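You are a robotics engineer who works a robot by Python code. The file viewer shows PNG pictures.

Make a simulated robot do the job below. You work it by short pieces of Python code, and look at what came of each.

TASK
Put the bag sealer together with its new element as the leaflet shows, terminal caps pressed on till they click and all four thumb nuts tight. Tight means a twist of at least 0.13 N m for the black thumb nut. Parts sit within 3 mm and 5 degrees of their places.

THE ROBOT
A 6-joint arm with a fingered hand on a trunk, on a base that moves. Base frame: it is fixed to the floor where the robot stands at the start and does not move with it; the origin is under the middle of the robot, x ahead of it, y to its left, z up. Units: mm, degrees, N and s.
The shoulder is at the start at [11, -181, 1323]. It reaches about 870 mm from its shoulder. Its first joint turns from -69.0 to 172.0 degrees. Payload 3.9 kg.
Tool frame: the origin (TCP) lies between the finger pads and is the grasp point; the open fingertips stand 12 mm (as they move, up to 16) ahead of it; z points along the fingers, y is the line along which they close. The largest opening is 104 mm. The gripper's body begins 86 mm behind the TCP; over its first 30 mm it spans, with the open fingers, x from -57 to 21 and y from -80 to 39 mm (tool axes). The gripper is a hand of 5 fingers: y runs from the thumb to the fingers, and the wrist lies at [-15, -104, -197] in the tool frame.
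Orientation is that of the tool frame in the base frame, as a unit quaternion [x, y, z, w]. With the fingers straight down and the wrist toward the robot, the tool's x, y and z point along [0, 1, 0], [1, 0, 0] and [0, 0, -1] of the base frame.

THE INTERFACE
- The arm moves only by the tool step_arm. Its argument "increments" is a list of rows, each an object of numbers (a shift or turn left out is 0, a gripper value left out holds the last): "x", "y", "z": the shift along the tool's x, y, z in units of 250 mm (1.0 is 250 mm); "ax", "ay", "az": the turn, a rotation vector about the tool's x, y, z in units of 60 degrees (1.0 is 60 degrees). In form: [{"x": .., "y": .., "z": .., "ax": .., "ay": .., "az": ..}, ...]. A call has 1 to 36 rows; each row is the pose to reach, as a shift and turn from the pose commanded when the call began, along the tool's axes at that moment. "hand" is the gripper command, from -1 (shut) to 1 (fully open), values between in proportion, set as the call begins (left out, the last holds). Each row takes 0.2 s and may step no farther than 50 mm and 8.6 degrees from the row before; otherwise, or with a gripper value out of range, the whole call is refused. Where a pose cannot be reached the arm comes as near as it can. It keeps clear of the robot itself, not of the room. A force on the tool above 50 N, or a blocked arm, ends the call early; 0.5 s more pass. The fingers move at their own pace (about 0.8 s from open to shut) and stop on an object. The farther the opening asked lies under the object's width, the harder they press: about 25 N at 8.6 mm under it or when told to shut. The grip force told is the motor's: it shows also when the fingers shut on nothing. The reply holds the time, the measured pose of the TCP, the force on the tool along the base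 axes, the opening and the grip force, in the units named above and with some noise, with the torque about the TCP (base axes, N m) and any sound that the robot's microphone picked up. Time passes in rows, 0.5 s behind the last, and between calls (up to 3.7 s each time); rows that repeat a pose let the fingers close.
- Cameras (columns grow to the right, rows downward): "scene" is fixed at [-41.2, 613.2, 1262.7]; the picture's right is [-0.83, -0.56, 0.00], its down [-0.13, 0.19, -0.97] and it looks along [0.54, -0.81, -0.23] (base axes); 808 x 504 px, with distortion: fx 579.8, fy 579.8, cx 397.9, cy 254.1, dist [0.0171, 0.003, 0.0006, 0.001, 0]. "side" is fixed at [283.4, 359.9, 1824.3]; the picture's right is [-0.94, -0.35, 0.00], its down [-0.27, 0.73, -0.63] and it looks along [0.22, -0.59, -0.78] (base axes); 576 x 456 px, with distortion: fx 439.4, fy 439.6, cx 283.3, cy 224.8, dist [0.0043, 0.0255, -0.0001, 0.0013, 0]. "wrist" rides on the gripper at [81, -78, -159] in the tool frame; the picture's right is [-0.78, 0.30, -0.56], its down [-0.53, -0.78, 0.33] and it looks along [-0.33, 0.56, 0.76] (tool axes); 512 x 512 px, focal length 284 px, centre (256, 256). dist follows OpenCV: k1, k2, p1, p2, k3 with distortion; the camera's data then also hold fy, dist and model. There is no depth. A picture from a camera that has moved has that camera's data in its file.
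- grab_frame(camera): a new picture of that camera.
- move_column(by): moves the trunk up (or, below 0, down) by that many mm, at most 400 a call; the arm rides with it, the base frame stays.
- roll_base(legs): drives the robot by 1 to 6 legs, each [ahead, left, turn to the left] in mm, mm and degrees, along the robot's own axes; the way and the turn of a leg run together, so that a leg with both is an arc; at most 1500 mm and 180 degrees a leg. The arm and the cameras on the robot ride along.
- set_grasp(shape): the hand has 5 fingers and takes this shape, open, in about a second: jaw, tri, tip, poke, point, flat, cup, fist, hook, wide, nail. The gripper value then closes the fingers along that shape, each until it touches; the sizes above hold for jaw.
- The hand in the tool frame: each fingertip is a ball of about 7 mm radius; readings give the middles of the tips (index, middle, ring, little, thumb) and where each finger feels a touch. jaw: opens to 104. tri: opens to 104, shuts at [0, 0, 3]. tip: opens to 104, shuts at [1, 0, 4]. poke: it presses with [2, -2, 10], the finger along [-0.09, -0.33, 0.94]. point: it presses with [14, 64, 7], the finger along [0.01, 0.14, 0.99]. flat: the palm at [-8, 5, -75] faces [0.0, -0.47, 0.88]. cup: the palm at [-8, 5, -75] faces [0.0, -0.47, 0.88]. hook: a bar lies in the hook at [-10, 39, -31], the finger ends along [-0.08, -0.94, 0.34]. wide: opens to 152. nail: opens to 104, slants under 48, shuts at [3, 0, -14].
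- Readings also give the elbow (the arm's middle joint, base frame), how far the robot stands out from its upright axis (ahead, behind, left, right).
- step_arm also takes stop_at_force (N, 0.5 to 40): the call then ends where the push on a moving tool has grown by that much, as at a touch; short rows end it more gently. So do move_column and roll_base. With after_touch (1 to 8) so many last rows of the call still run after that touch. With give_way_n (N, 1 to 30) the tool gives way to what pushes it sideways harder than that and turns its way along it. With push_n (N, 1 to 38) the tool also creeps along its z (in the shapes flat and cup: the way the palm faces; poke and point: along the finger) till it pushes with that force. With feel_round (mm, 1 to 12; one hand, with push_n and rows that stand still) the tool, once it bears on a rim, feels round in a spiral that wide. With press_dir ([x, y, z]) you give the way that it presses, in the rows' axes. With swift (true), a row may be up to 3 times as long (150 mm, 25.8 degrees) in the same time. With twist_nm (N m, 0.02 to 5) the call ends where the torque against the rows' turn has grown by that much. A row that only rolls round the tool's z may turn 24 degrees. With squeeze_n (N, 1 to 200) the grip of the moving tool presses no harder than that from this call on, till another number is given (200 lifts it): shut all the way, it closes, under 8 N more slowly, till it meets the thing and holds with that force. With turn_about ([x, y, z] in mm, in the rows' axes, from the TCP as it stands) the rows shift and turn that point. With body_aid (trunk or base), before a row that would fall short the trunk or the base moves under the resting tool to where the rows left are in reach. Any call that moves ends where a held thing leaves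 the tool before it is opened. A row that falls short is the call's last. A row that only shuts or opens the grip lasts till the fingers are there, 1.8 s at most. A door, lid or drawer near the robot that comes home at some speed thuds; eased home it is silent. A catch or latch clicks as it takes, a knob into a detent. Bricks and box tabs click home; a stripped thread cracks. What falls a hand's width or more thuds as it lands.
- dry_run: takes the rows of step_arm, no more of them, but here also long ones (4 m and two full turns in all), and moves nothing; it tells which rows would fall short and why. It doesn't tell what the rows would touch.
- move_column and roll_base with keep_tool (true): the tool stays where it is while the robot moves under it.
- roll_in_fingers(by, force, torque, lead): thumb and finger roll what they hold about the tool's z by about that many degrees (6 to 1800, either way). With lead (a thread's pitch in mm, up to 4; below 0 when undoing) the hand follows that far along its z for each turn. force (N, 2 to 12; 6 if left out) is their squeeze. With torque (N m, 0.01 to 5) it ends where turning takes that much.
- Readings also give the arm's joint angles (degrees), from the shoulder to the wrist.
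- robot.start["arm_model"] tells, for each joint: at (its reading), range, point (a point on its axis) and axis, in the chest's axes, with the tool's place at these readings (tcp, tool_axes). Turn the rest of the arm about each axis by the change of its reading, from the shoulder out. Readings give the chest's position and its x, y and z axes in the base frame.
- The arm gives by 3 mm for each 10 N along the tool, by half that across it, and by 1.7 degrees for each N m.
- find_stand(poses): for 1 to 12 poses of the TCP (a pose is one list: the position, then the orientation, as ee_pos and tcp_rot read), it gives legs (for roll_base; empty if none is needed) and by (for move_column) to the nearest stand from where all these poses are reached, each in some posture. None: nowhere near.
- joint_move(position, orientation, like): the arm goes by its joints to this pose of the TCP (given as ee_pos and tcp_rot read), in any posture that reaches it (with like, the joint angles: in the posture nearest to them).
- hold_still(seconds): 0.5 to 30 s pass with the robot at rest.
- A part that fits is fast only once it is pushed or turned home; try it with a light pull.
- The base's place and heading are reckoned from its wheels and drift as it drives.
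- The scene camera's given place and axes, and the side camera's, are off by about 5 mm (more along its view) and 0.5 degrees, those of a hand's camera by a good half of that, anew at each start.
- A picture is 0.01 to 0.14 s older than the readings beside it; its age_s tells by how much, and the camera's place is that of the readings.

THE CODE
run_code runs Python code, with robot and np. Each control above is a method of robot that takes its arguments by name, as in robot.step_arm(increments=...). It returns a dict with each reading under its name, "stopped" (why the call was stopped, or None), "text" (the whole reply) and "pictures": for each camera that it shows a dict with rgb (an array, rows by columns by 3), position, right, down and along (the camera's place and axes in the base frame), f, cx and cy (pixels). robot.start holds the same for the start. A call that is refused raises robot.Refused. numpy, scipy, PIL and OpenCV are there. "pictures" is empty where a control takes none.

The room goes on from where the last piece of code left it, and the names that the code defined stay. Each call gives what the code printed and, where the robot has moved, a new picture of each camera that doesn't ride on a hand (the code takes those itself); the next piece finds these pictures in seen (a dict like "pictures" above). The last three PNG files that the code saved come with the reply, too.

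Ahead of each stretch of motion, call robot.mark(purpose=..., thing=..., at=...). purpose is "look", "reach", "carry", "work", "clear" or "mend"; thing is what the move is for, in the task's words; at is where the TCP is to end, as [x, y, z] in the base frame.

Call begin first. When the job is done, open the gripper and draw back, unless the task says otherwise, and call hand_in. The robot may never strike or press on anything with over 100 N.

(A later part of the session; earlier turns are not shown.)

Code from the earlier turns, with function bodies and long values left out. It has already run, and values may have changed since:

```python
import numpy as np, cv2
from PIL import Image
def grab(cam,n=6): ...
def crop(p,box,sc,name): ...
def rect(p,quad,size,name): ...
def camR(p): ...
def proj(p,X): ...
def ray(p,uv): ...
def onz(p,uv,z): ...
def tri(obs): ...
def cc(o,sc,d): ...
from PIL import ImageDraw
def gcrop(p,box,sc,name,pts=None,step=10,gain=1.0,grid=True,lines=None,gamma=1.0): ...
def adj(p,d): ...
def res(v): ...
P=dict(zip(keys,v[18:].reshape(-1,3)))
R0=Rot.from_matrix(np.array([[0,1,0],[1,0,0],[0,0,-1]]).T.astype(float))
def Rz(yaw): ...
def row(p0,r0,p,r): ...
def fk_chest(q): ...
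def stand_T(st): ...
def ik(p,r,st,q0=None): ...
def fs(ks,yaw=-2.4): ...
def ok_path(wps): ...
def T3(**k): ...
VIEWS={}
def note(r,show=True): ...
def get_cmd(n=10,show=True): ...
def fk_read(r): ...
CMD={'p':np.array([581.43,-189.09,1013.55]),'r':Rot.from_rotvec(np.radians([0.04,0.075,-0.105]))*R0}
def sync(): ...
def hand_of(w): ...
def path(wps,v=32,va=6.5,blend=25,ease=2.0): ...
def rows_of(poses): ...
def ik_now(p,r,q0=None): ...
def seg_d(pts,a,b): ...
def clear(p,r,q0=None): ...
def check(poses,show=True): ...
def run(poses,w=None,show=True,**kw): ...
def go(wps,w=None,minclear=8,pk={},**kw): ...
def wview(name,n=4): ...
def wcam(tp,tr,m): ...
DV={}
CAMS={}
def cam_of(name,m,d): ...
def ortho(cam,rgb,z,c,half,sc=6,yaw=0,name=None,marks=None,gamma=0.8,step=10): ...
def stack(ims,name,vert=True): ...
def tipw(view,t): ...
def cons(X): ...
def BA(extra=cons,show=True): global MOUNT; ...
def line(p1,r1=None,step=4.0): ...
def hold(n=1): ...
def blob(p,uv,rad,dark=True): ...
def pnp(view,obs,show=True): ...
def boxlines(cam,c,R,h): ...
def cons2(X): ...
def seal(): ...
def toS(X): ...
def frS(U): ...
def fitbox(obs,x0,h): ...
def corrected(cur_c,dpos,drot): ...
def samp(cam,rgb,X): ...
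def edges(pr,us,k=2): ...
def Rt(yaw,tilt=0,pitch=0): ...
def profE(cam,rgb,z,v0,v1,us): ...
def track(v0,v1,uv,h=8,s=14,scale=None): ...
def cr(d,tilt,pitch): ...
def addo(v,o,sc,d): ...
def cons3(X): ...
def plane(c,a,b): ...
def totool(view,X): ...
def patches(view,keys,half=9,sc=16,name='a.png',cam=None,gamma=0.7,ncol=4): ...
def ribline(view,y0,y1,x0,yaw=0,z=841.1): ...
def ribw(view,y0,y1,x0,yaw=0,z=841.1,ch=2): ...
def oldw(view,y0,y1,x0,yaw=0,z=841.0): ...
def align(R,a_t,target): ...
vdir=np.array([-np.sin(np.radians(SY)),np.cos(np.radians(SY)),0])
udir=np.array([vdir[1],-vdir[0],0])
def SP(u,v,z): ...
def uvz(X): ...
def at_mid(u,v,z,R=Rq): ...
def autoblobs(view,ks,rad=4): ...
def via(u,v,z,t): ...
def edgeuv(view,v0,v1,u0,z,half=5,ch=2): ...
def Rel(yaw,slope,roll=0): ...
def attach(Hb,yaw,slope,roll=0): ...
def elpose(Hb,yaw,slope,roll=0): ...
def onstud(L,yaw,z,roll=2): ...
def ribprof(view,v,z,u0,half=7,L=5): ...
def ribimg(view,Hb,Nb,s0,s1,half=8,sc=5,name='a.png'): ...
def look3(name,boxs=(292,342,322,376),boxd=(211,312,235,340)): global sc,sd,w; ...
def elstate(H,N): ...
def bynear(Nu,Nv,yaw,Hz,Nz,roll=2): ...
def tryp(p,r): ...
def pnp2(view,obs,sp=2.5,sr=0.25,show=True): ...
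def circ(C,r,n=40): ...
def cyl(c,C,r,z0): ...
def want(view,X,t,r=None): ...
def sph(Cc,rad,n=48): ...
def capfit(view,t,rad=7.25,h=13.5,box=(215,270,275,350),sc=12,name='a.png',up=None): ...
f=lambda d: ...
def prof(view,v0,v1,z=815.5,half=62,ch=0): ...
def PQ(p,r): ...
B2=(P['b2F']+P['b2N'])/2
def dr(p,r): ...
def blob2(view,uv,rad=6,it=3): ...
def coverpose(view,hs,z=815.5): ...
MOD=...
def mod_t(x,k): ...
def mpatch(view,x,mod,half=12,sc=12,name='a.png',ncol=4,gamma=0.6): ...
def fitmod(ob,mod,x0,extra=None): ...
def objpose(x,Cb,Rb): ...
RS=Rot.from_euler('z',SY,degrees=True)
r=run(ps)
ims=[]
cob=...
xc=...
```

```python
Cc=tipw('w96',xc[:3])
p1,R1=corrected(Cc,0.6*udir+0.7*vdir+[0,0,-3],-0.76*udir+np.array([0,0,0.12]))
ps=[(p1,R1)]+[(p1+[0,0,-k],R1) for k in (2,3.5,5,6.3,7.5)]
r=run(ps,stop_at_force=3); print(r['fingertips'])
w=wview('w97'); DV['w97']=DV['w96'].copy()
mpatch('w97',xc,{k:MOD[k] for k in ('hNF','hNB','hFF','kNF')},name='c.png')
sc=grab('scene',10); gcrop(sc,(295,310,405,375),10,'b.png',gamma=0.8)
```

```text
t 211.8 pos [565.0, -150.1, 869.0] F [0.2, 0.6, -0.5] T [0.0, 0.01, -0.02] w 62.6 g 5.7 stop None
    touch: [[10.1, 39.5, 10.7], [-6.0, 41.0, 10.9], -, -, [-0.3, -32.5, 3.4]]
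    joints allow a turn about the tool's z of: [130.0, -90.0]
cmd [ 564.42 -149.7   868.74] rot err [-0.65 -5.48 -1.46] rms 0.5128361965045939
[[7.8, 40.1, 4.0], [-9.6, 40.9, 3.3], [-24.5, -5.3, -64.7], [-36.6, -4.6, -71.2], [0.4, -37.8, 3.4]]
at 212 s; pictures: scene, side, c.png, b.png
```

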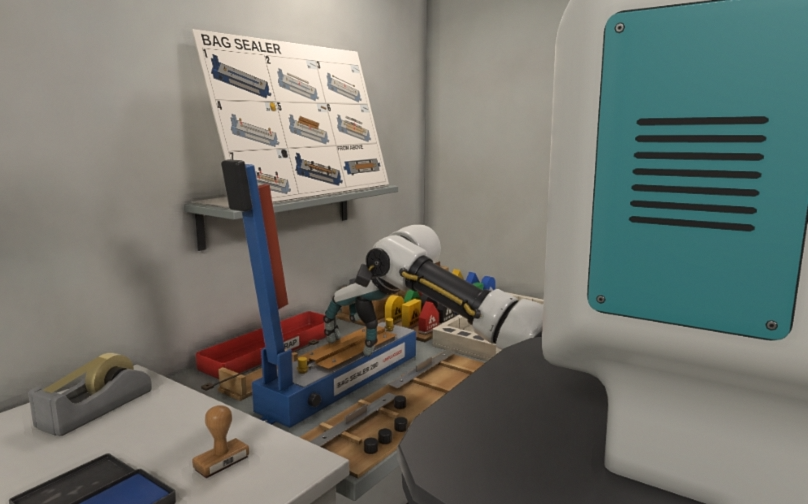

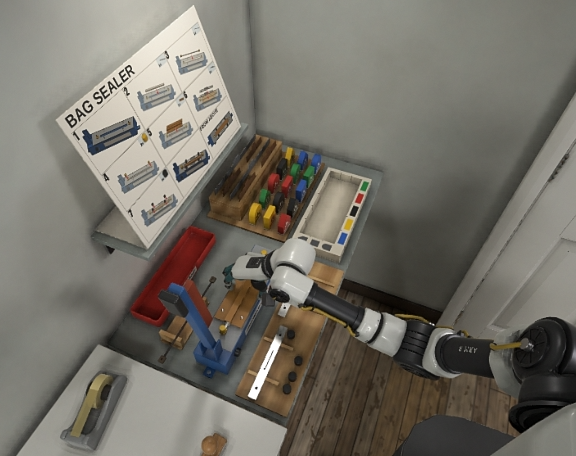

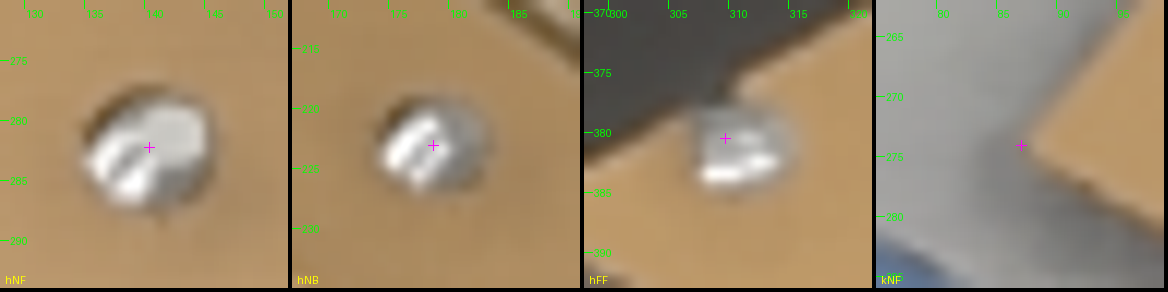

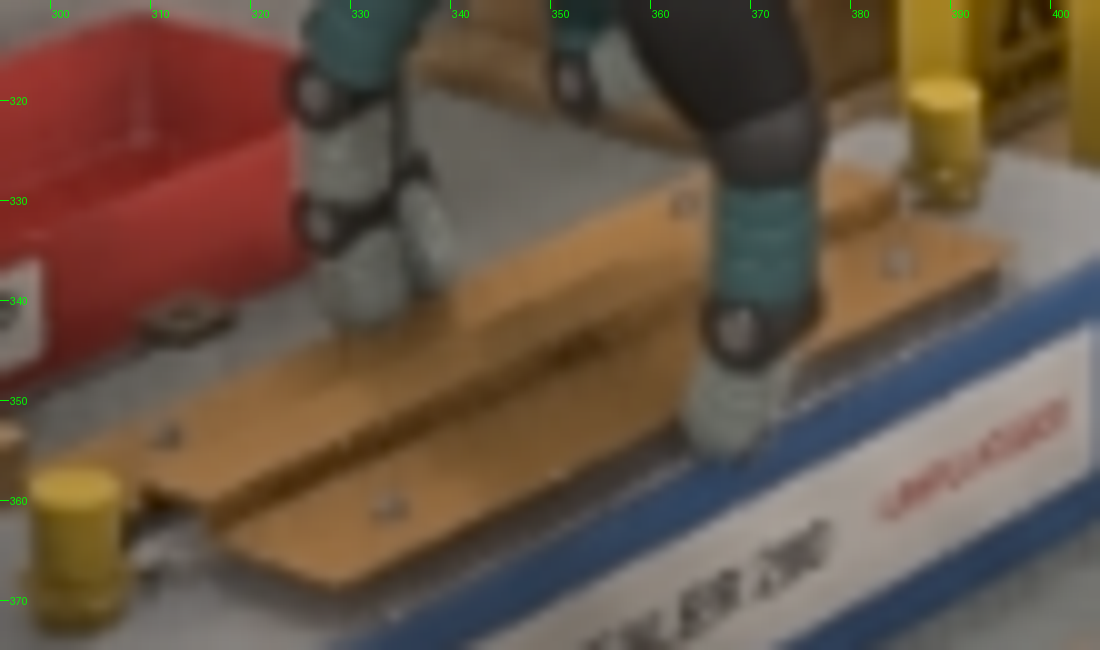

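```python
def prof2(view,C,dv,v0,v1,z,half=22,ch=1):
    c=CAMS[view]; du=np.array([dv[1],-dv[0],0]); us=np.arange(-half,half,.04); vs=np.arange(v0,v1,.25); U,V=np.meshgrid(us,vs)
    X=np.array([C[0],C[1],z])+U[...,None]*du+V[...,None]*dv
    uv=(proj(c,X.reshape(-1,3))-.5).reshape(*U.shape,2).astype(np.float32)
    im=cv2.remap(VIEWS[view]['rgb'],uv[...,0],uv[...,1],cv2.INTER_CUBIC)
    im=Image.fromarray((255*(im[::-1]/255.)**0.7).astype(np.uint8)); d=ImageDraw.Draw(im)
    for k in range(-20,21,5): d.line([((k+half)*25,0),((k+half)*25,8)],fill=(0,255,0)); d.text(((k+half)*25+2,8),str(k),fill=(0,255,0))
    for k in range(int(v0/10)*10,int(v1),10): d.line([(0,(v1-k)*4),(8,(v1-k)*4)],fill=(0,255,0)); d.text((10,(v1-k)*4-5),str(k),fill=(0,255,0))
    cp=c['position']-[C[0],C[1],z]; print(view,'cam u,v,z',round(cp@du),round(cp@dv),round(cp[2])); return im
d2=(P['b2N']-P['b2F']); d2[2]=0; d2/=np.linalg.norm(d2)
stack([prof2(v,B2,d2,-45,45,816.2) for v in ('w74','w75','w84')],'a.png')
```

```text
w74 cam u,v,z -148 -25 216
w75 cam u,v,z -103 29 184
w84 cam u,v,z 39 31 255
at 212 s; pictures: a.png
```

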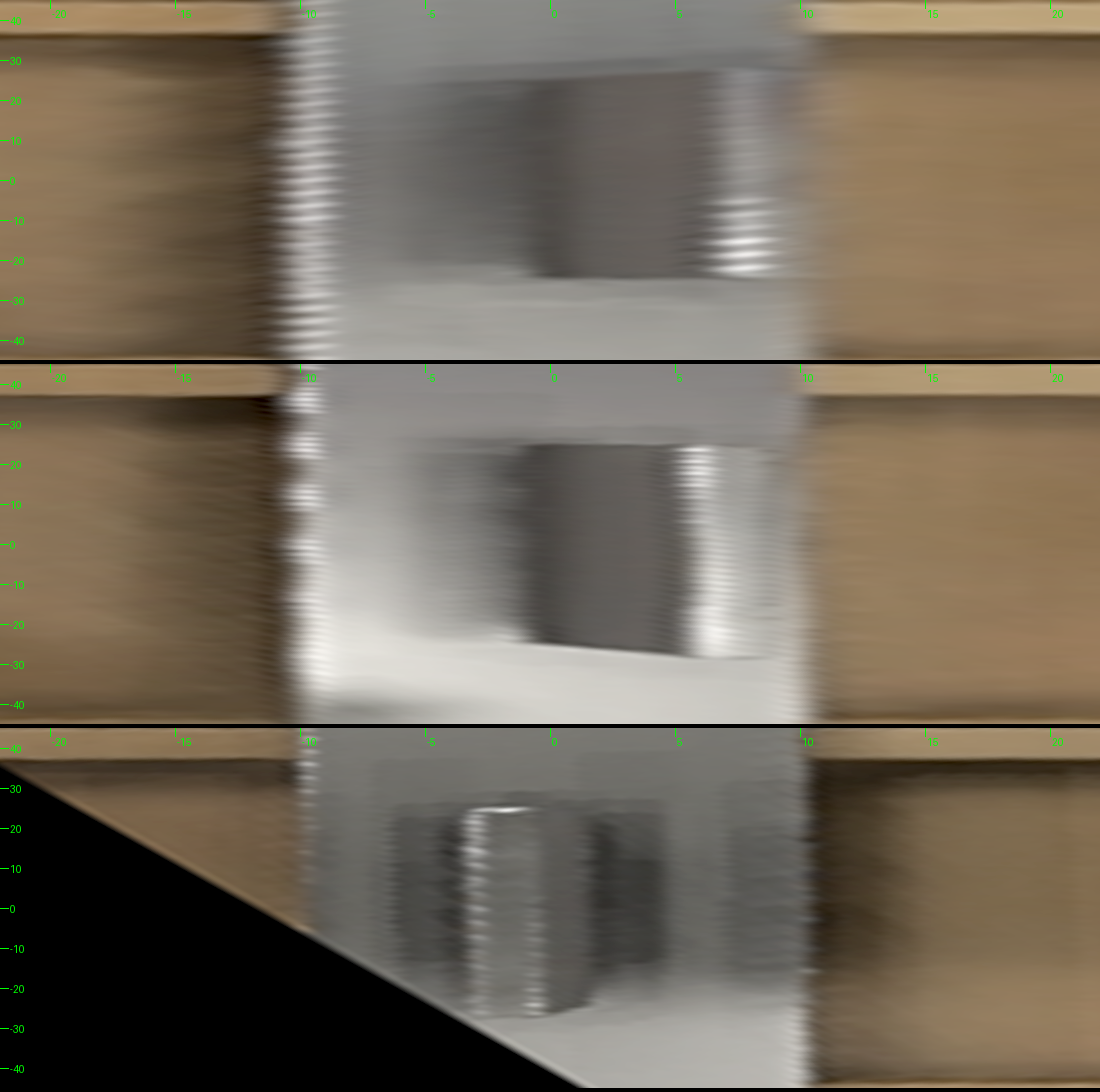

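```python
p0=CMD['p'].copy(); Rr=CMD['r']
robot.mark(purpose='clear',thing='cover',at=(p0+[0,0,26]).tolist())
r=run([(p0,Rr)]*3+[(p0+[0,0,7],Rr),(p0+[-3,0,18],Rr),(p0+[-10,-4,27],Rr)],w=83); print(r['fingertips'])
w=wview('w98'); DV['w98']=np.r_[np.array(r['ee_pos'])-CMD['p'],0,0,0]
Image.fromarray(w['rgb']).resize((1024,1024),Image.BICUBIC).save('a.png')
sc=grab('scene',10); gcrop(sc,(295,310,405,375),10,'b.png',gamma=0.8)
```

```text
t 214.2 pos [555.3, -153.3, 895.5] F [-0.1, -0.3, 0.1] T [0.01, 0.05, -0.01] w 84.3 g 0.0 stop None
    joints allow a turn about the tool's z of: [150.0, -100.0]
[[8.7, 49.1, 4.2], [-8.6, 49.5, 3.0], [-25.4, -7.3, -55.3], [-36.6, -8.5, -62.1], [0.8, -49.0, 2.8]]
at 214 s; pictures: scene, side, a.png, b.png
```

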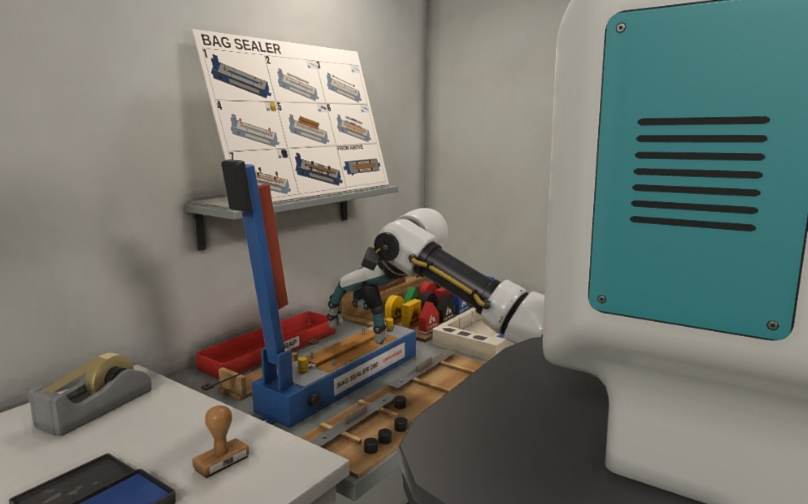

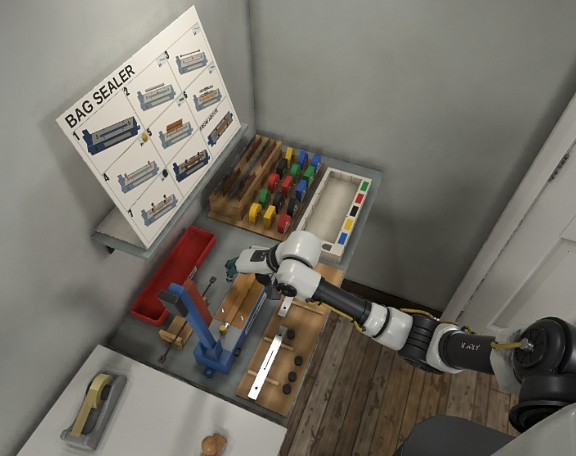

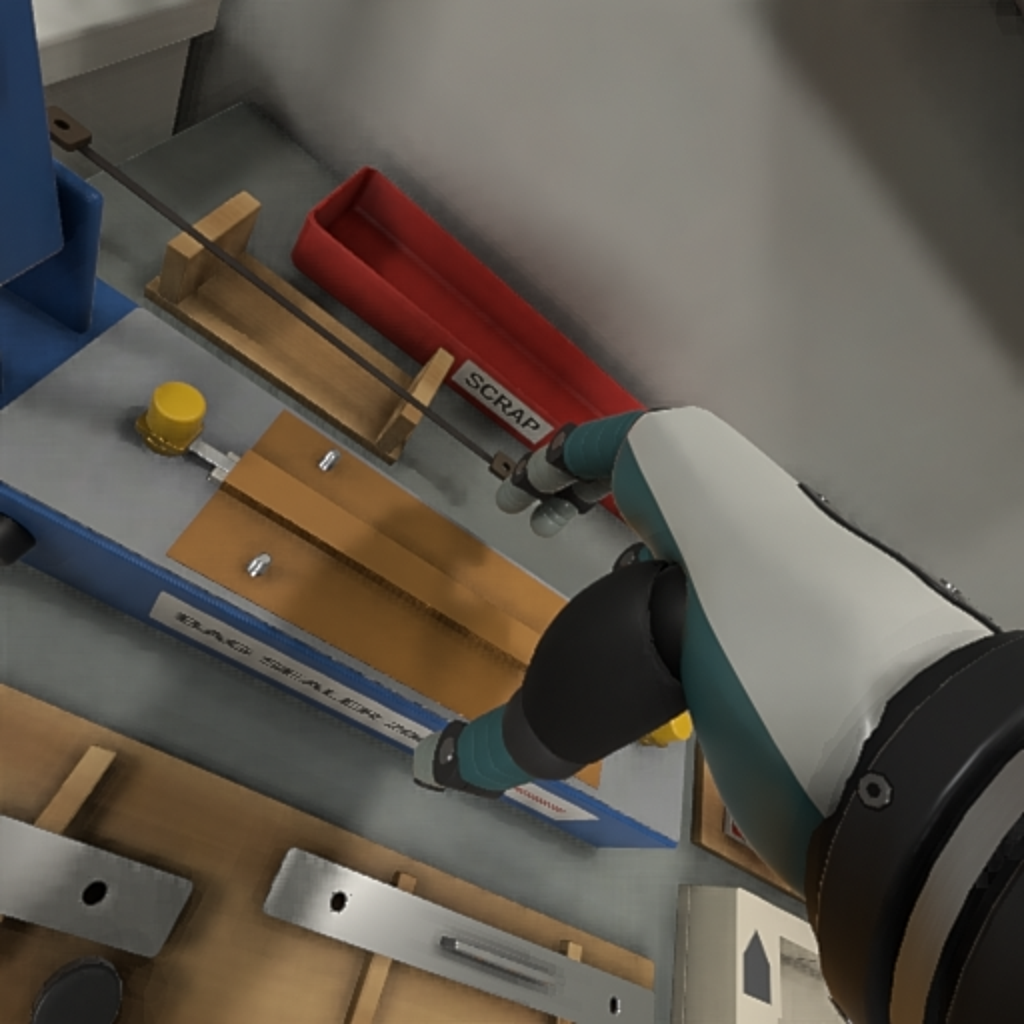

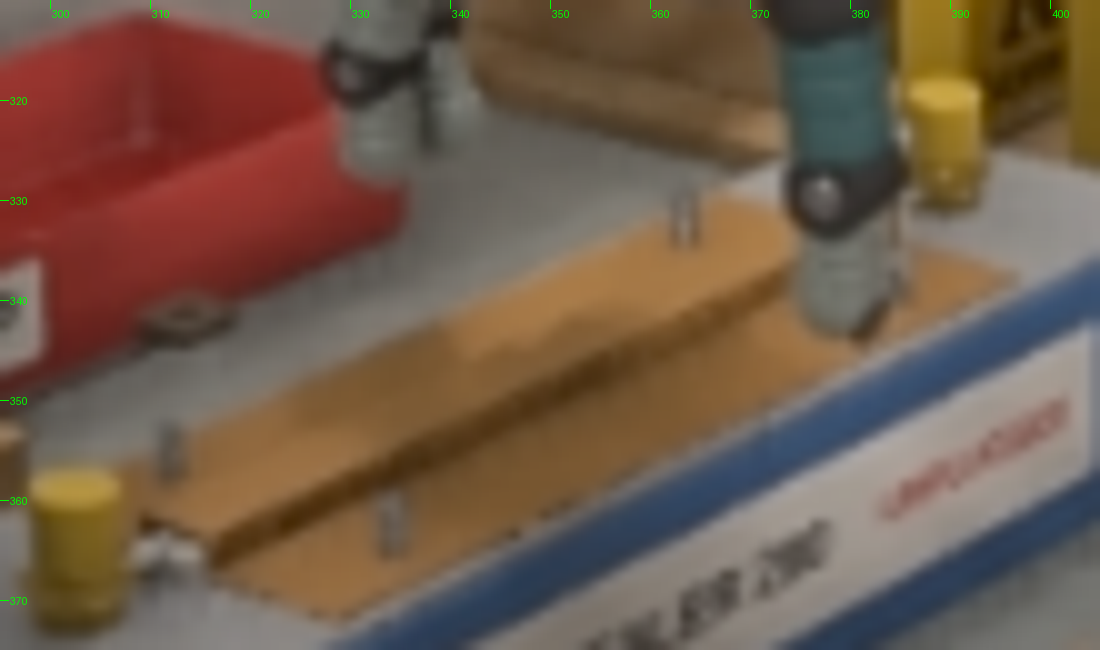

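```python
org=patches('w98',['sNF','sNB','capA','pFF','b2F','b1N','b1F','n1'],half=16,sc=9,gamma=0.6)
```

```text
at 214 s; pictures: a.png
```

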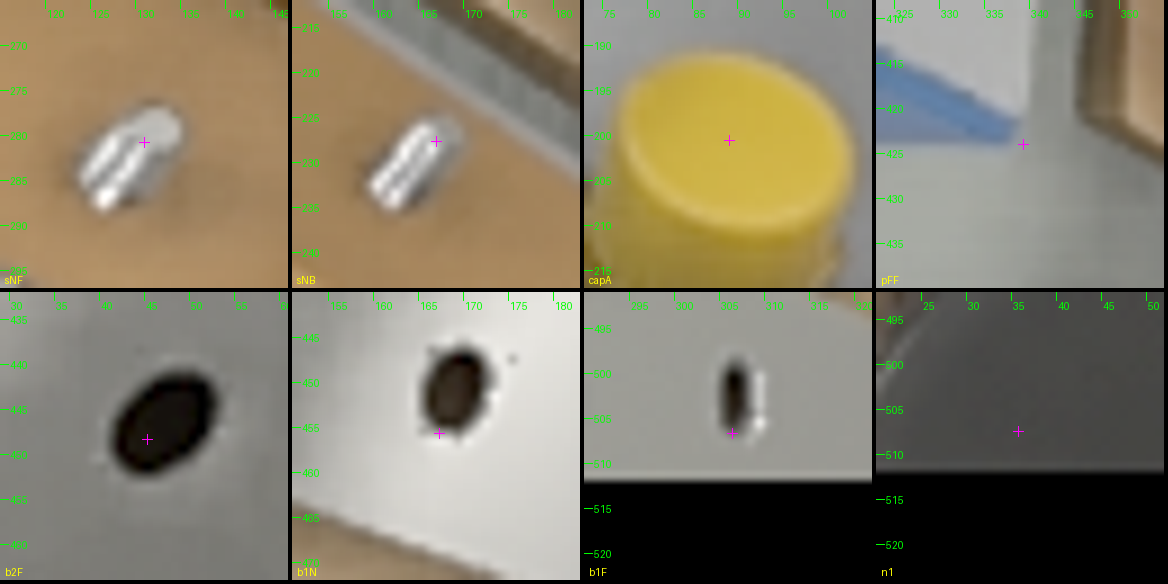

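```python
c=pnp2('w98',dict(sNF=(132.3,279.3),sNB=(167.3,227.2),capA=(84.6,200.6),pFF=(339.9,422.0),b2F=(47.1,446.6)),sp=1.5,sr=0.2)
P['b1N']=onz(c,(169.2,450.8),816.0); P['b1F']=onz(c,(306.8,502.7),816.0); P['b1N'][2]=P['b1F'][2]=816.3
B1=(P['b1N']+P['b1F'])/2; d1=P['b1N']-P['b1F']; y1=np.degrees(np.arctan2(-d1[0],d1[1])); print(P['b1N'],P['b1F'],np.linalg.norm(d1),y1)
RB1=Rt(y1,0,-1.0)
pg=B1-RB1.apply([0,-0.5,13.0]); ph=pg+[0,0,15]
robot.mark(purpose='reach',thing='clamp bar',at=pg.tolist())
ps=path([(np.array([485,-215,893.]),RB1),(ph+[0,0,14],RB1),(ph,RB1)],v=32,blend=16); worst,tx=check(ps); assert 'every row' in tx
r=run(ps,w=13); print(r['fingertips'])
w=wview('w99'); DV['w99']=np.r_[np.array(r['ee_pos'])-CMD['p'],0,0,0]
Image.fromarray(w['rgb']).resize((1024,1024),Image.BICUBIC).save('b.png')
org=patches('w99',['sNF','sNB','sFF','sFB','b2F','b1N','b1F','n1'],half=16,sc=9,gamma=0.6)
```

```text
w98 [-0.3   0.24 -0.04  0.2  -0.02 -0.17] {'sNF': [-0.7, 0.5], 'sNB': [-0.2, -0.2], 'capA': [4.9, -0.4], 'pFF': [-0.1, 0.1], 'b2F': [0.2, 0.1]}
[ 466.19 -165.6   816.3 ] [ 459.7 -305.   816.3] 139.55021490359528 -2.6658304240920225
7 rows {'lever': ('cam', 119), 'shelf': ('kn', 156)} q [  1.  41.   0.  98.  35. -59.   9.] elbow [  46. -193. 1021.] every row is in reach
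t 216.7 pos [463.4, -236.0, 845.4] F [0.2, 0.2, -0.6] T [-0.01, 0.0, 0.0] w 13.7 g 0.1 stop None
    joints allow a turn about the tool's z of: [140.0, -110.0]
[[8.6, 13.0, 3.4], [-9.3, 14.3, 3.8], [-24.3, -6.6, -55.9], [-36.6, -8.5, -62.1], [-0.6, -15.2, 2.8]]
at 217 s; pictures: scene, side, b.png, a.png
```

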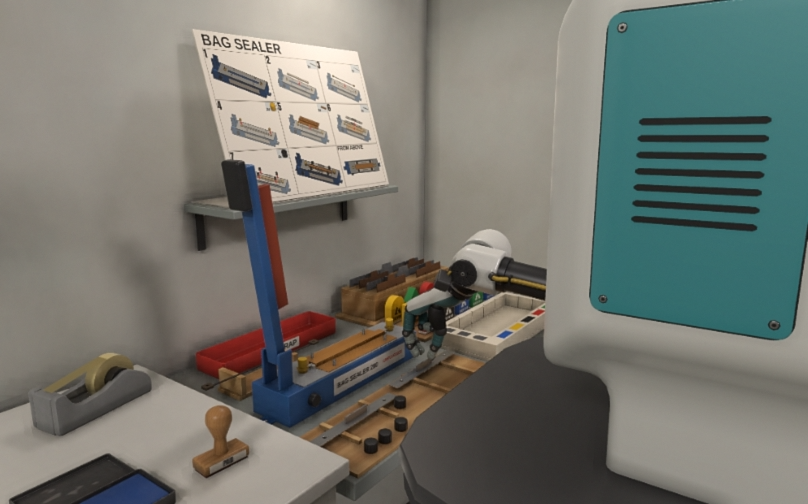

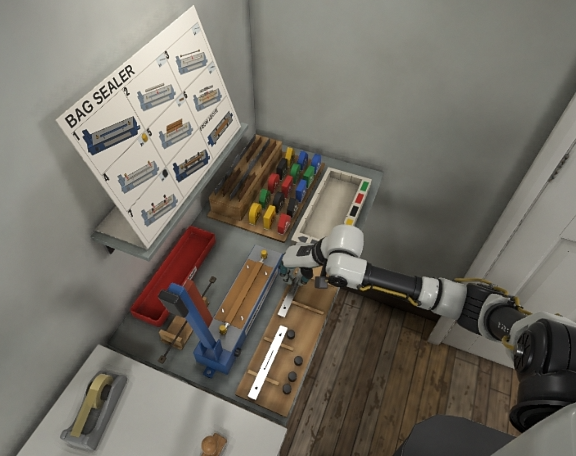

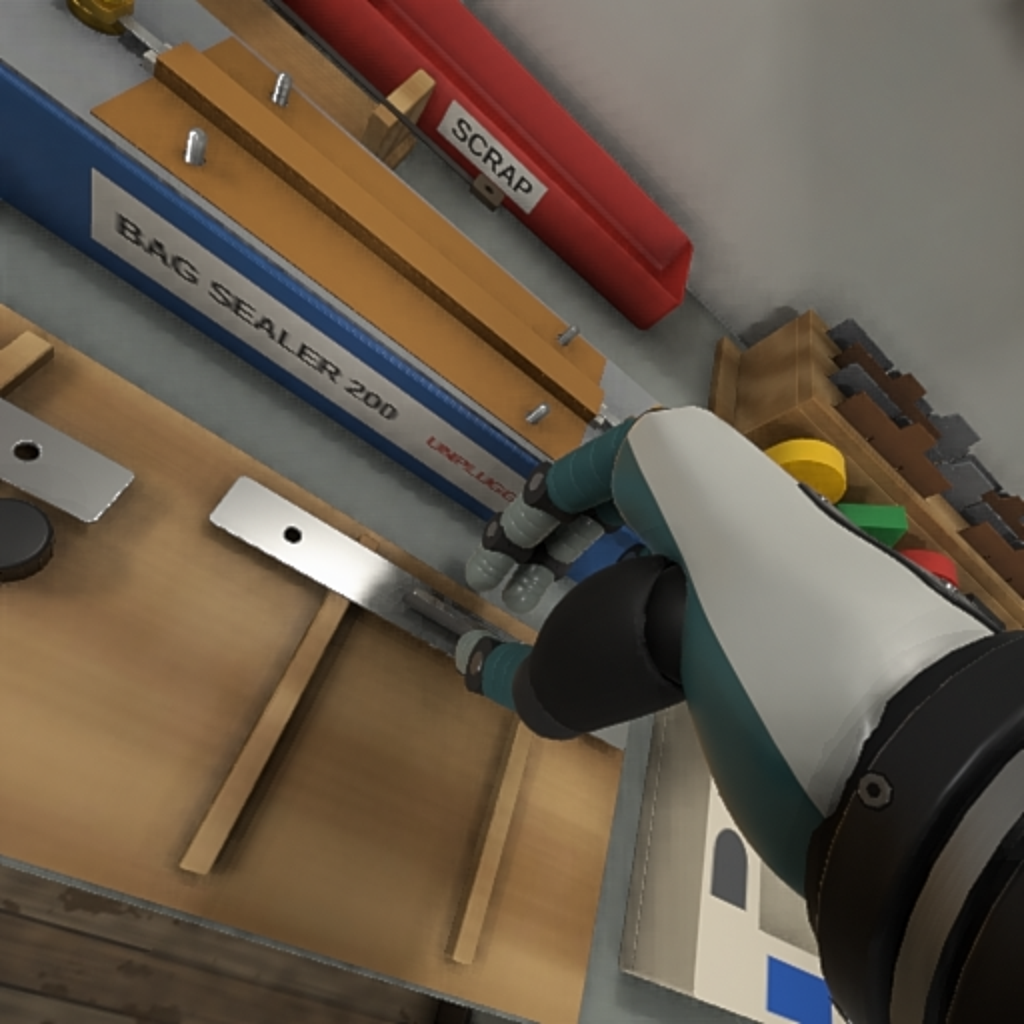

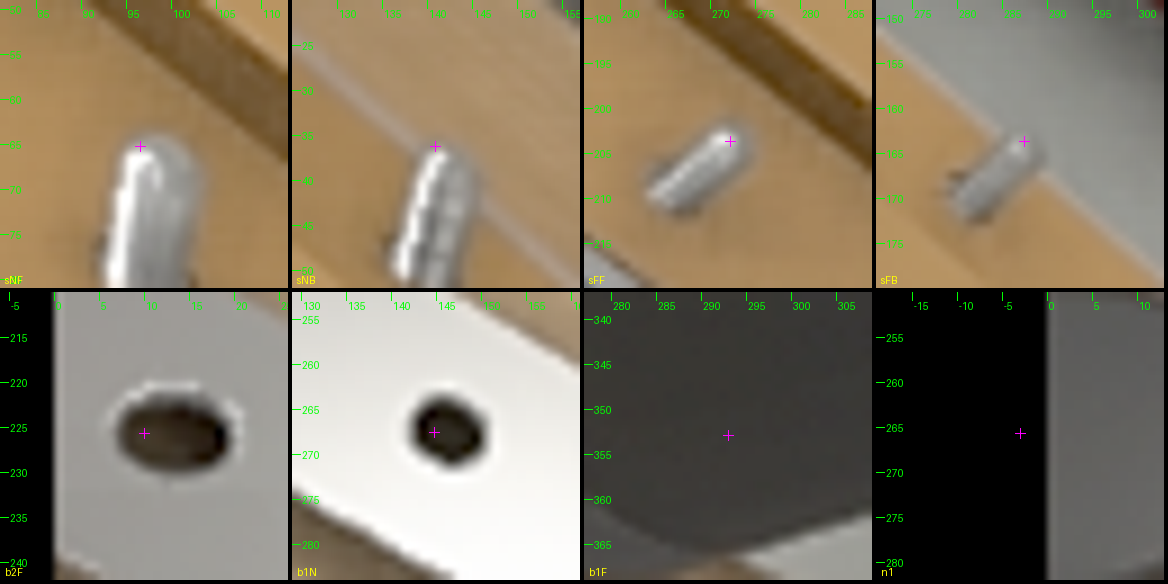

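```python
c=pnp2('w99',dict(sNF=(98.8,66.5),sNB=(141.8,37.3),sFF=(272.0,203.8),sFB=(287.4,164.0),b2F=(13.2,225.9),b1N=(146.3,267.6)),sp=1.5,sr=0.2)
print(totool('w99',B1), onz(c,(146.3,267.6),816.0))
e=np.array(r['ee_pos'])-CMD['p']; print(e)
im=prof2('w99',B1,d1/np.linalg.norm(d1),-10,100,816.2); im.save('a.png')
```

```text
w99 [-1.14  0.17  2.28 -0.11  0.03 -0.13] {'sNF': [-0.4, 0.1], 'sNB': [0.3, 0.2], 'sFF': [0.5, -0.0], 'sFB': [0.1, -0.0], 'b2F': [-0.2, 0.0], 'b1N': [-0.0, -0.4]}
[-0.06  0.36 30.3 ] [ 466.06 -165.78  816.  ]
[ 0.18 -0.68  1.09]
w99 cam u,v,z -84 81 195
at 217 s; pictures: a.png
```

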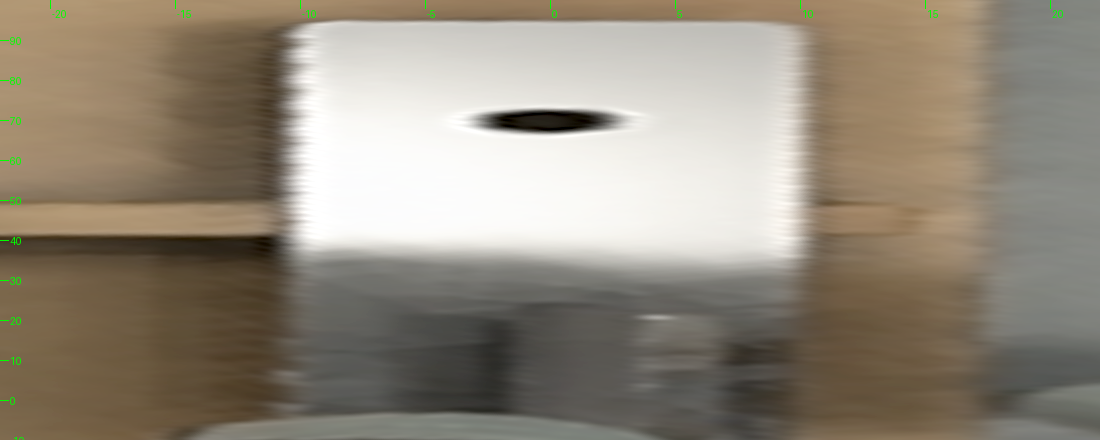

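```python
DV['w99x']=DV['w99'].copy(); DV['w99x'][:3]-=0.5*e
p=want('w99x',B1,[0,-0.4,13.0]); print(p)
r=run(path([(p,RB1)],v=7)); print(r['fingertips'])
w=wview('w100'); DV['w100']=DV['w99x'].copy()
org=patches('w100',['sNF','sNB','sFF','sFB','b2F','b1N'],half=16,sc=9,gamma=0.6)
gcrop(w,(190,255,300,365),8,'b.png',gamma=0.6)
```

```text
[ 464.36 -235.8   827.57]
t 218.0 pos [464.6, -235.2, 827.0] F [-0.2, 0.2, 0.2] T [0.04, -0.02, 0.02] w 13.7 g 0.0 stop None
    joints allow a turn about the tool's z of: [160.0, -100.0]
[[8.6, 13.0, 3.4], [-9.3, 14.3, 3.8], [-24.3, -6.6, -55.9], [-36.6, -8.5, -62.1], [-0.6, -15.2, 2.8]]
at 218 s; pictures: scene, side, a.png, b.png
```

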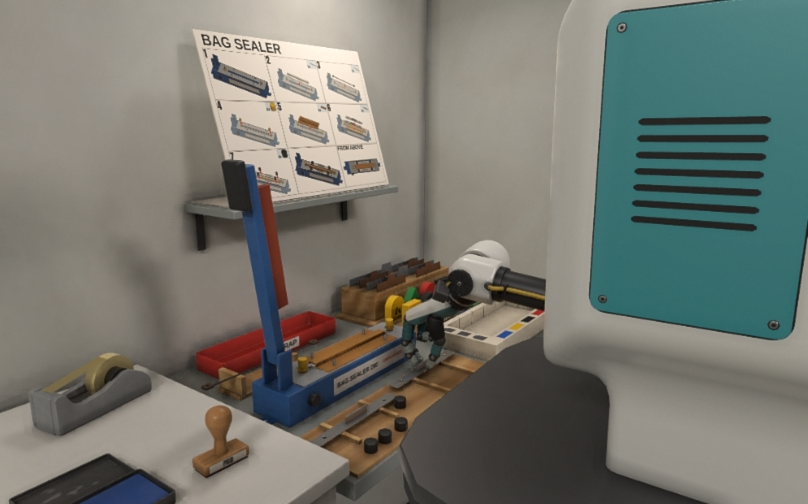

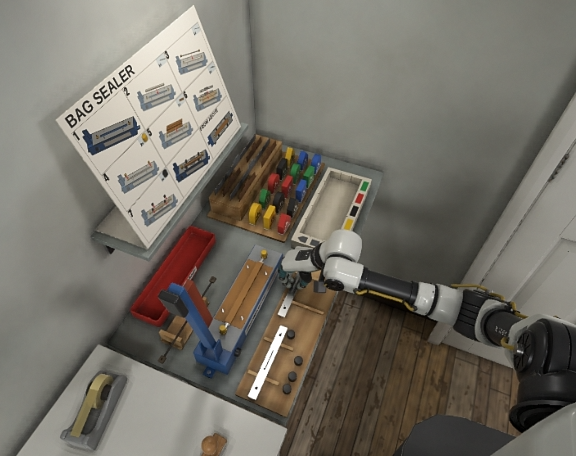

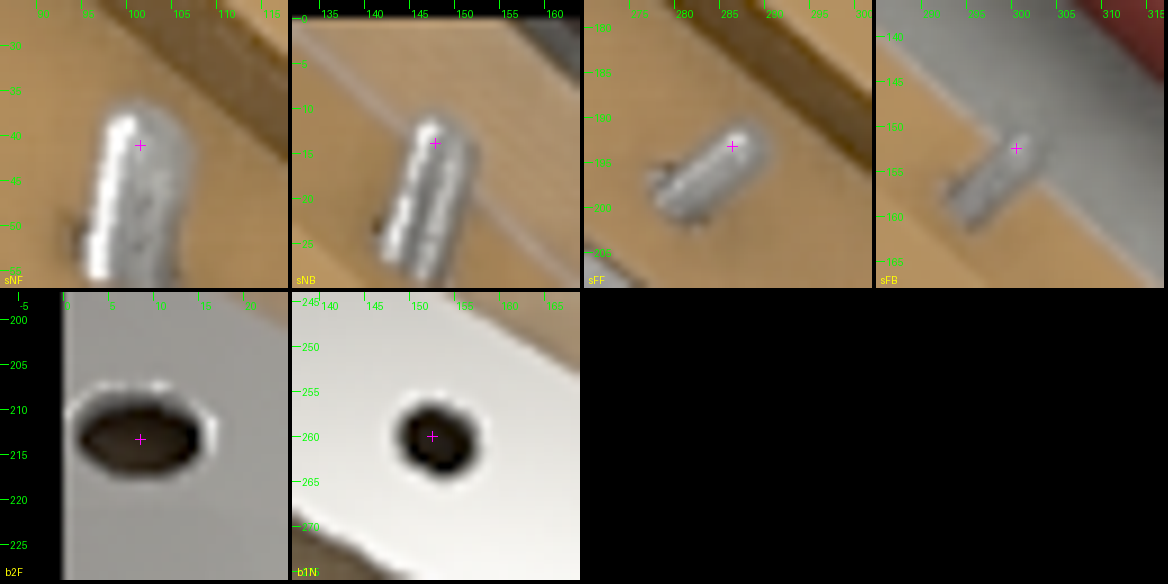

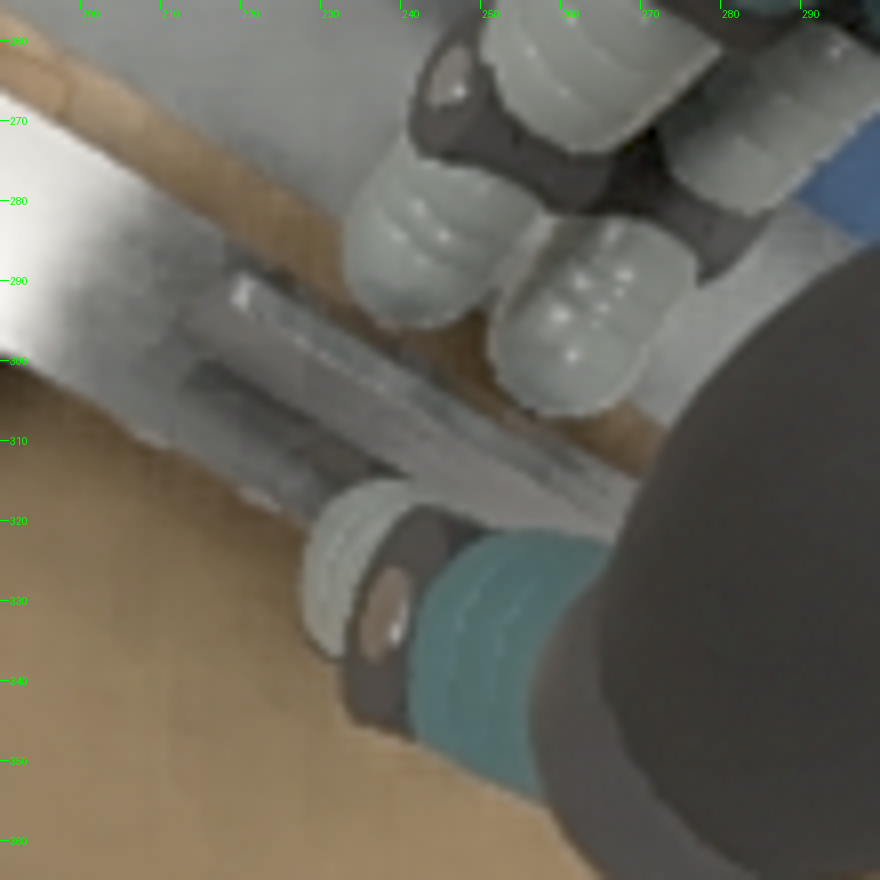

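```python
c=pnp2('w100',dict(sNF=(101.7,39.6),sNB=(148.5,12.7),sFF=(287.3,192.8),sFB=(301.4,152.3),b2F=(8.4,213.0),b1N=(153.3,260.5)),sp=1.5,sr=0.2)
t=totool('w100',B1); print(t)
p0=CMD['p']+[0,0,np.clip(12.9-t[2],0,1.2)]
r=run([(p0,RB1)]*3,w=0,squeeze_n=10); print(r['fingertips'])
assert r['gripper_force']>6 and not r['stopped']
robot.mark(purpose='carry',thing='clamp bar',at=SP(26,0,872).tolist())
r=run([(p0+[0,0,k],RB1) for k in (2,7,15,24)]); print(r['fingertips'])
w=wview('w101')
gcrop(w,(80,200,340,400),4,'b.png',gamma=0.6,step=20)
sc=grab('scene',8); gcrop(sc,(375,320,475,400),9,'c.png',gamma=0.8)
```

```text
w100 [-0.83  0.68  0.53 -0.11 -0.01 -0.12] {'sNF': [0.2, 0.3], 'sNB': [-0.1, 0.0], 'sFF': [0.3, 0.1], 'sFB': [0.2, -0.3], 'b2F': [-0.2, 0.0], 'b1N': [-0.2, -0.4]}
[-0.19 -0.78 11.79]
t 219.1 pos [463.8, -235.0, 828.6] F [-0.4, -0.6, 0.4] T [-0.02, 0.02, 0.0] w 0.0 g 9.9 stop None
    mean force: [0.14, 0.31, 0.48]
    touch: [[9.2, 1.0, 3.4], [-8.4, 0.4, 4.0], -, -, [-0.1, -3.0, 2.8]]
    joints allow a turn about the tool's z of: [160.0, -100.0]
[[9.0, 5.8, 3.8], [-8.9, 5.6, 4.3], [-24.3, -6.6, -55.9], [-36.6, -8.5, -62.1], [0.2, -9.5, 2.9]]
t 220.4 pos [463.8, -235.7, 853.1] F [-0.9, -0.2, -0.5] T [0.01, -0.01, 0.02] w 0.0 g 10.4 stop None
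    touch: [[8.8, 2.4, 2.3], [-8.8, 2.0, 4.1], -, -, [0.2, -1.8, 3.0]]
    joints allow a turn about the tool's z of: [140.0, -110.0]
[[9.4, 7.3, 4.6], [-8.9, 5.6, 4.3], [-25.4, -6.0, -63.6], [-35.6, -7.1, -69.1], [0.0, -7.2, 2.2]]
at 220 s; pictures: scene, side, b.png, c.png
```

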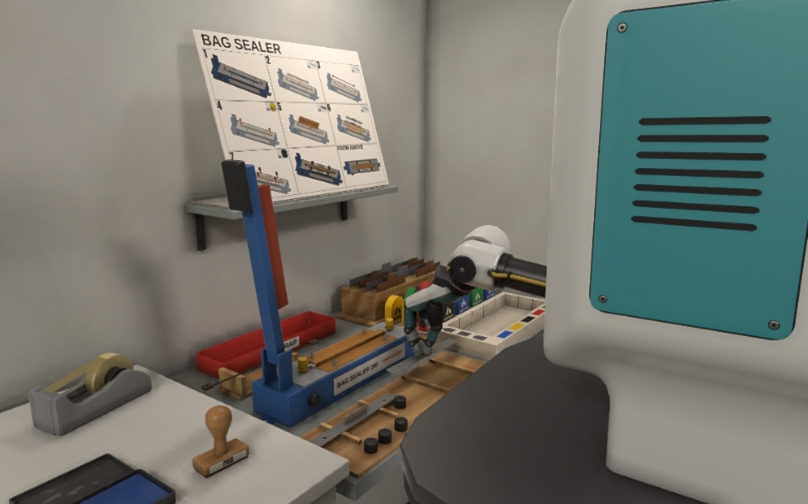

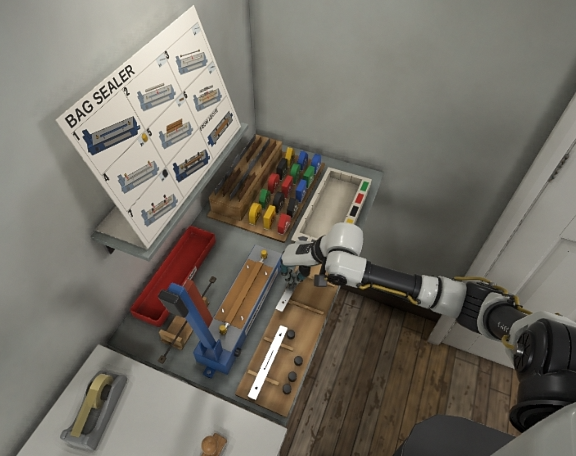

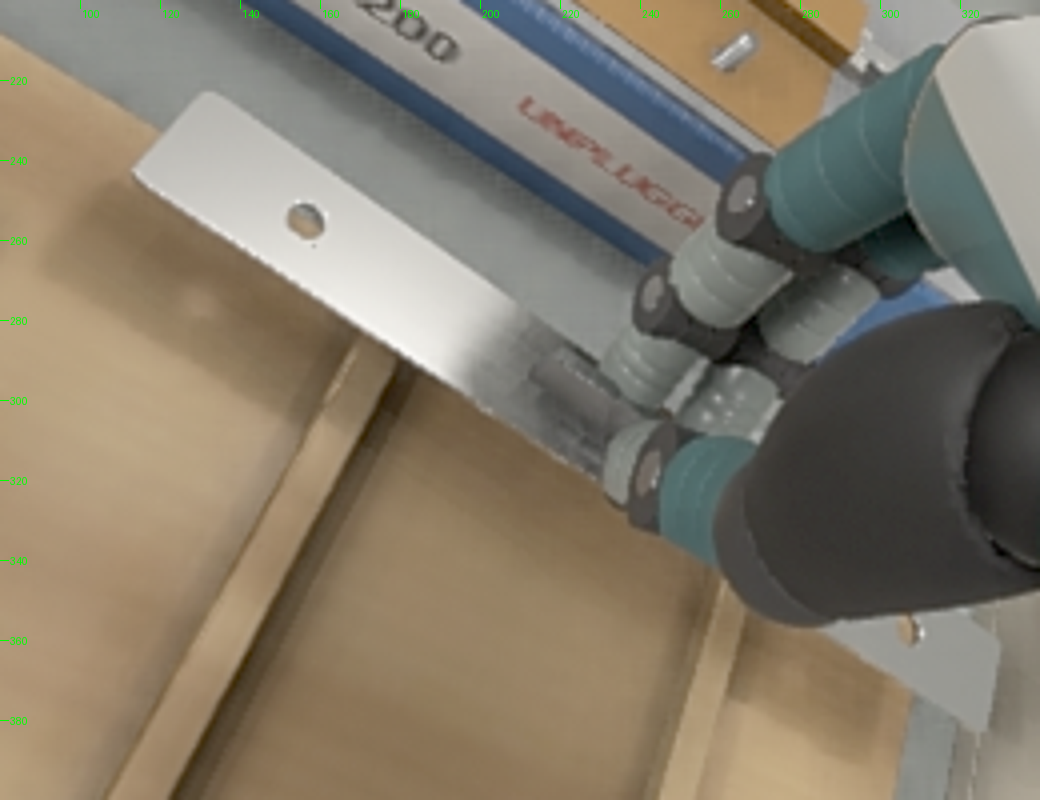

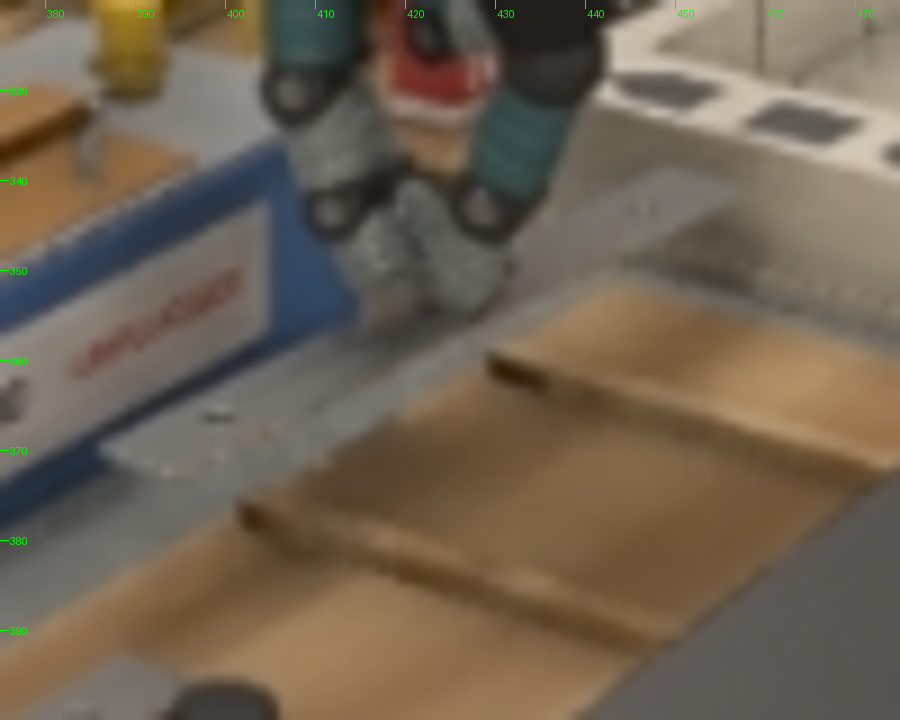

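```python
MB=dict(hN=(0,70,0),hF=(0,-70,0),kNF=(-10,95,0),kNB=(10,95,0),kFF=(-10,-95,0),kFB=(10,-95,0),fNb=(-1.5,25,0),fNt=(-1.5,25,12))
xb0=np.array([0,2.2,12.5,8,0,1.5])
mpatch('w101',xb0,MB)
```

```text
at 220 s; pictures: a.png
```

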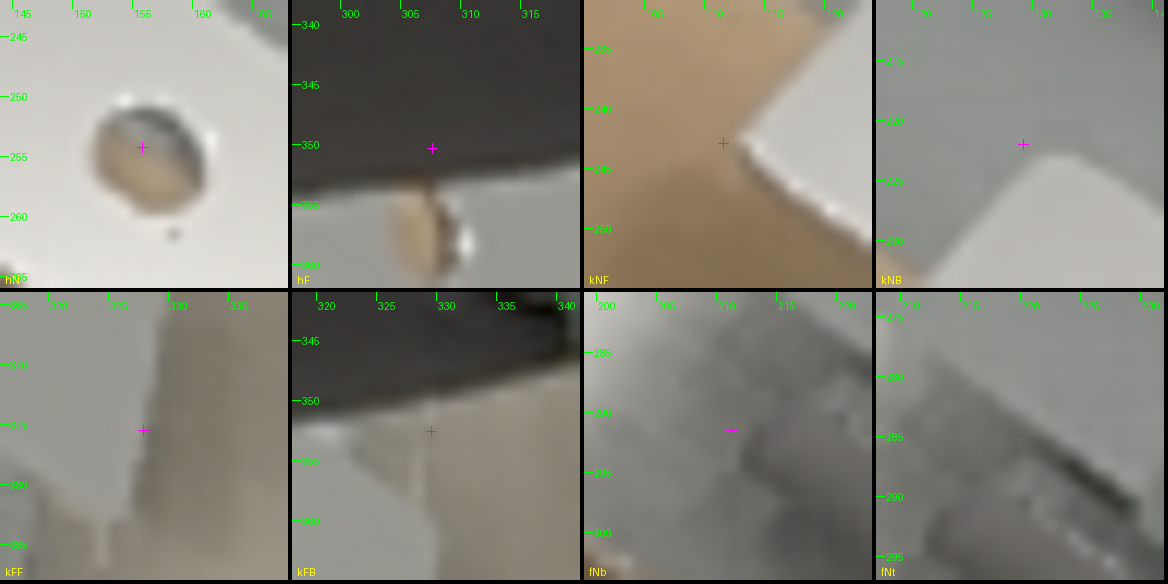

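```python
bob=dict(hN=(156.5,255.2),hF=(307.0,357.2),kNF=(112.0,243.3),kNB=(131.5,221.5),kFF=(326.3,384.0),kFB=(330.3,359.8),fNb=(212,293),fNt=(220.5,289.3))
xb=fitmod(bob,MB,xb0,lambda x: np.r_[(mod_t(x,(0,0,9.5))[1]-0.1)/0.5,(x[2]-12.8)/0.8,x[3]/5])
pc,Rc=objpose(xb,SP(26,0,874.5),RS); print(pc,(Rc*R0.inv()).as_euler('ZXY',degrees=True))
```

```text
[-0.53 -0.82 11.93  3.66  0.12  3.48] [ 0.4 -0.1  0.2 -0.3  0.6 -0.5  0.1  0.2  0.2 -0.7 -0.4  0.4 -1.6  2.2 -1.9  0.1 -0.6 -1.1  0.7]
sd [0.16 0.32 0.66 1.61 0.52 0.26]
[ 594.42 -151.6   886.46] [ 0.97 -0.23 -3.65]
at 220 s; pictures: none, as the robot has not moved
```

```python
robot.mark(purpose='carry',thing='clamp bar',at=pc.tolist())
ps=path([(np.array([472,-215,897.]),Rc),(np.array([535,-152,901.]),Rc),(pc+[-3,0,11],Rc),(pc,Rc)],v=26,blend=16,ease=2.5)
worst,tx=check(ps); assert 'every row' in tx
r=run(ps); print(r['fingertips'])
w=wview('w102'); DV['w102']=np.r_[np.array(r['ee_pos'])-CMD['p'],0,0,0]
Image.fromarray(w['rgb']).resize((1024,1024),Image.BICUBIC).save('b.png')
org=patches('w102',['capA','sNF','sFF','pFF','rNF2','rNB2','rFB1','rFB2'],half=16,sc=9,gamma=0.6)
mpatch('w102',xb,MB,name='c.png')
```

```text
11 rows {'lever': ('cam', 79), 'shelf': ('hand', 125)} q [ 29.  18.   0.  81.  20. -69.  -4.] elbow [ 185.  -82. 1007.] every row is in reach
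t 223.7 pos [596.7, -150.1, 885.7] F [0.2, 0.4, -0.8] T [-0.05, 0.01, -0.01] w 0.0 g 9.9 stop None
    touch: [[9.3, 2.9, 3.2], [-8.0, 0.7, 3.4], -, -, [0.3, -2.5, 2.5]]
    joints allow a turn about the tool's z of: [120.0, -70.0]
[[8.6, 6.3, 3.3], [-8.9, 5.6, 4.3], [-24.4, -4.1, -65.8], [-36.2, -5.9, -71.1], [0.0, -7.2, 2.2]]
at 224 s; pictures: scene, side, b.png, a.png, c.png
```

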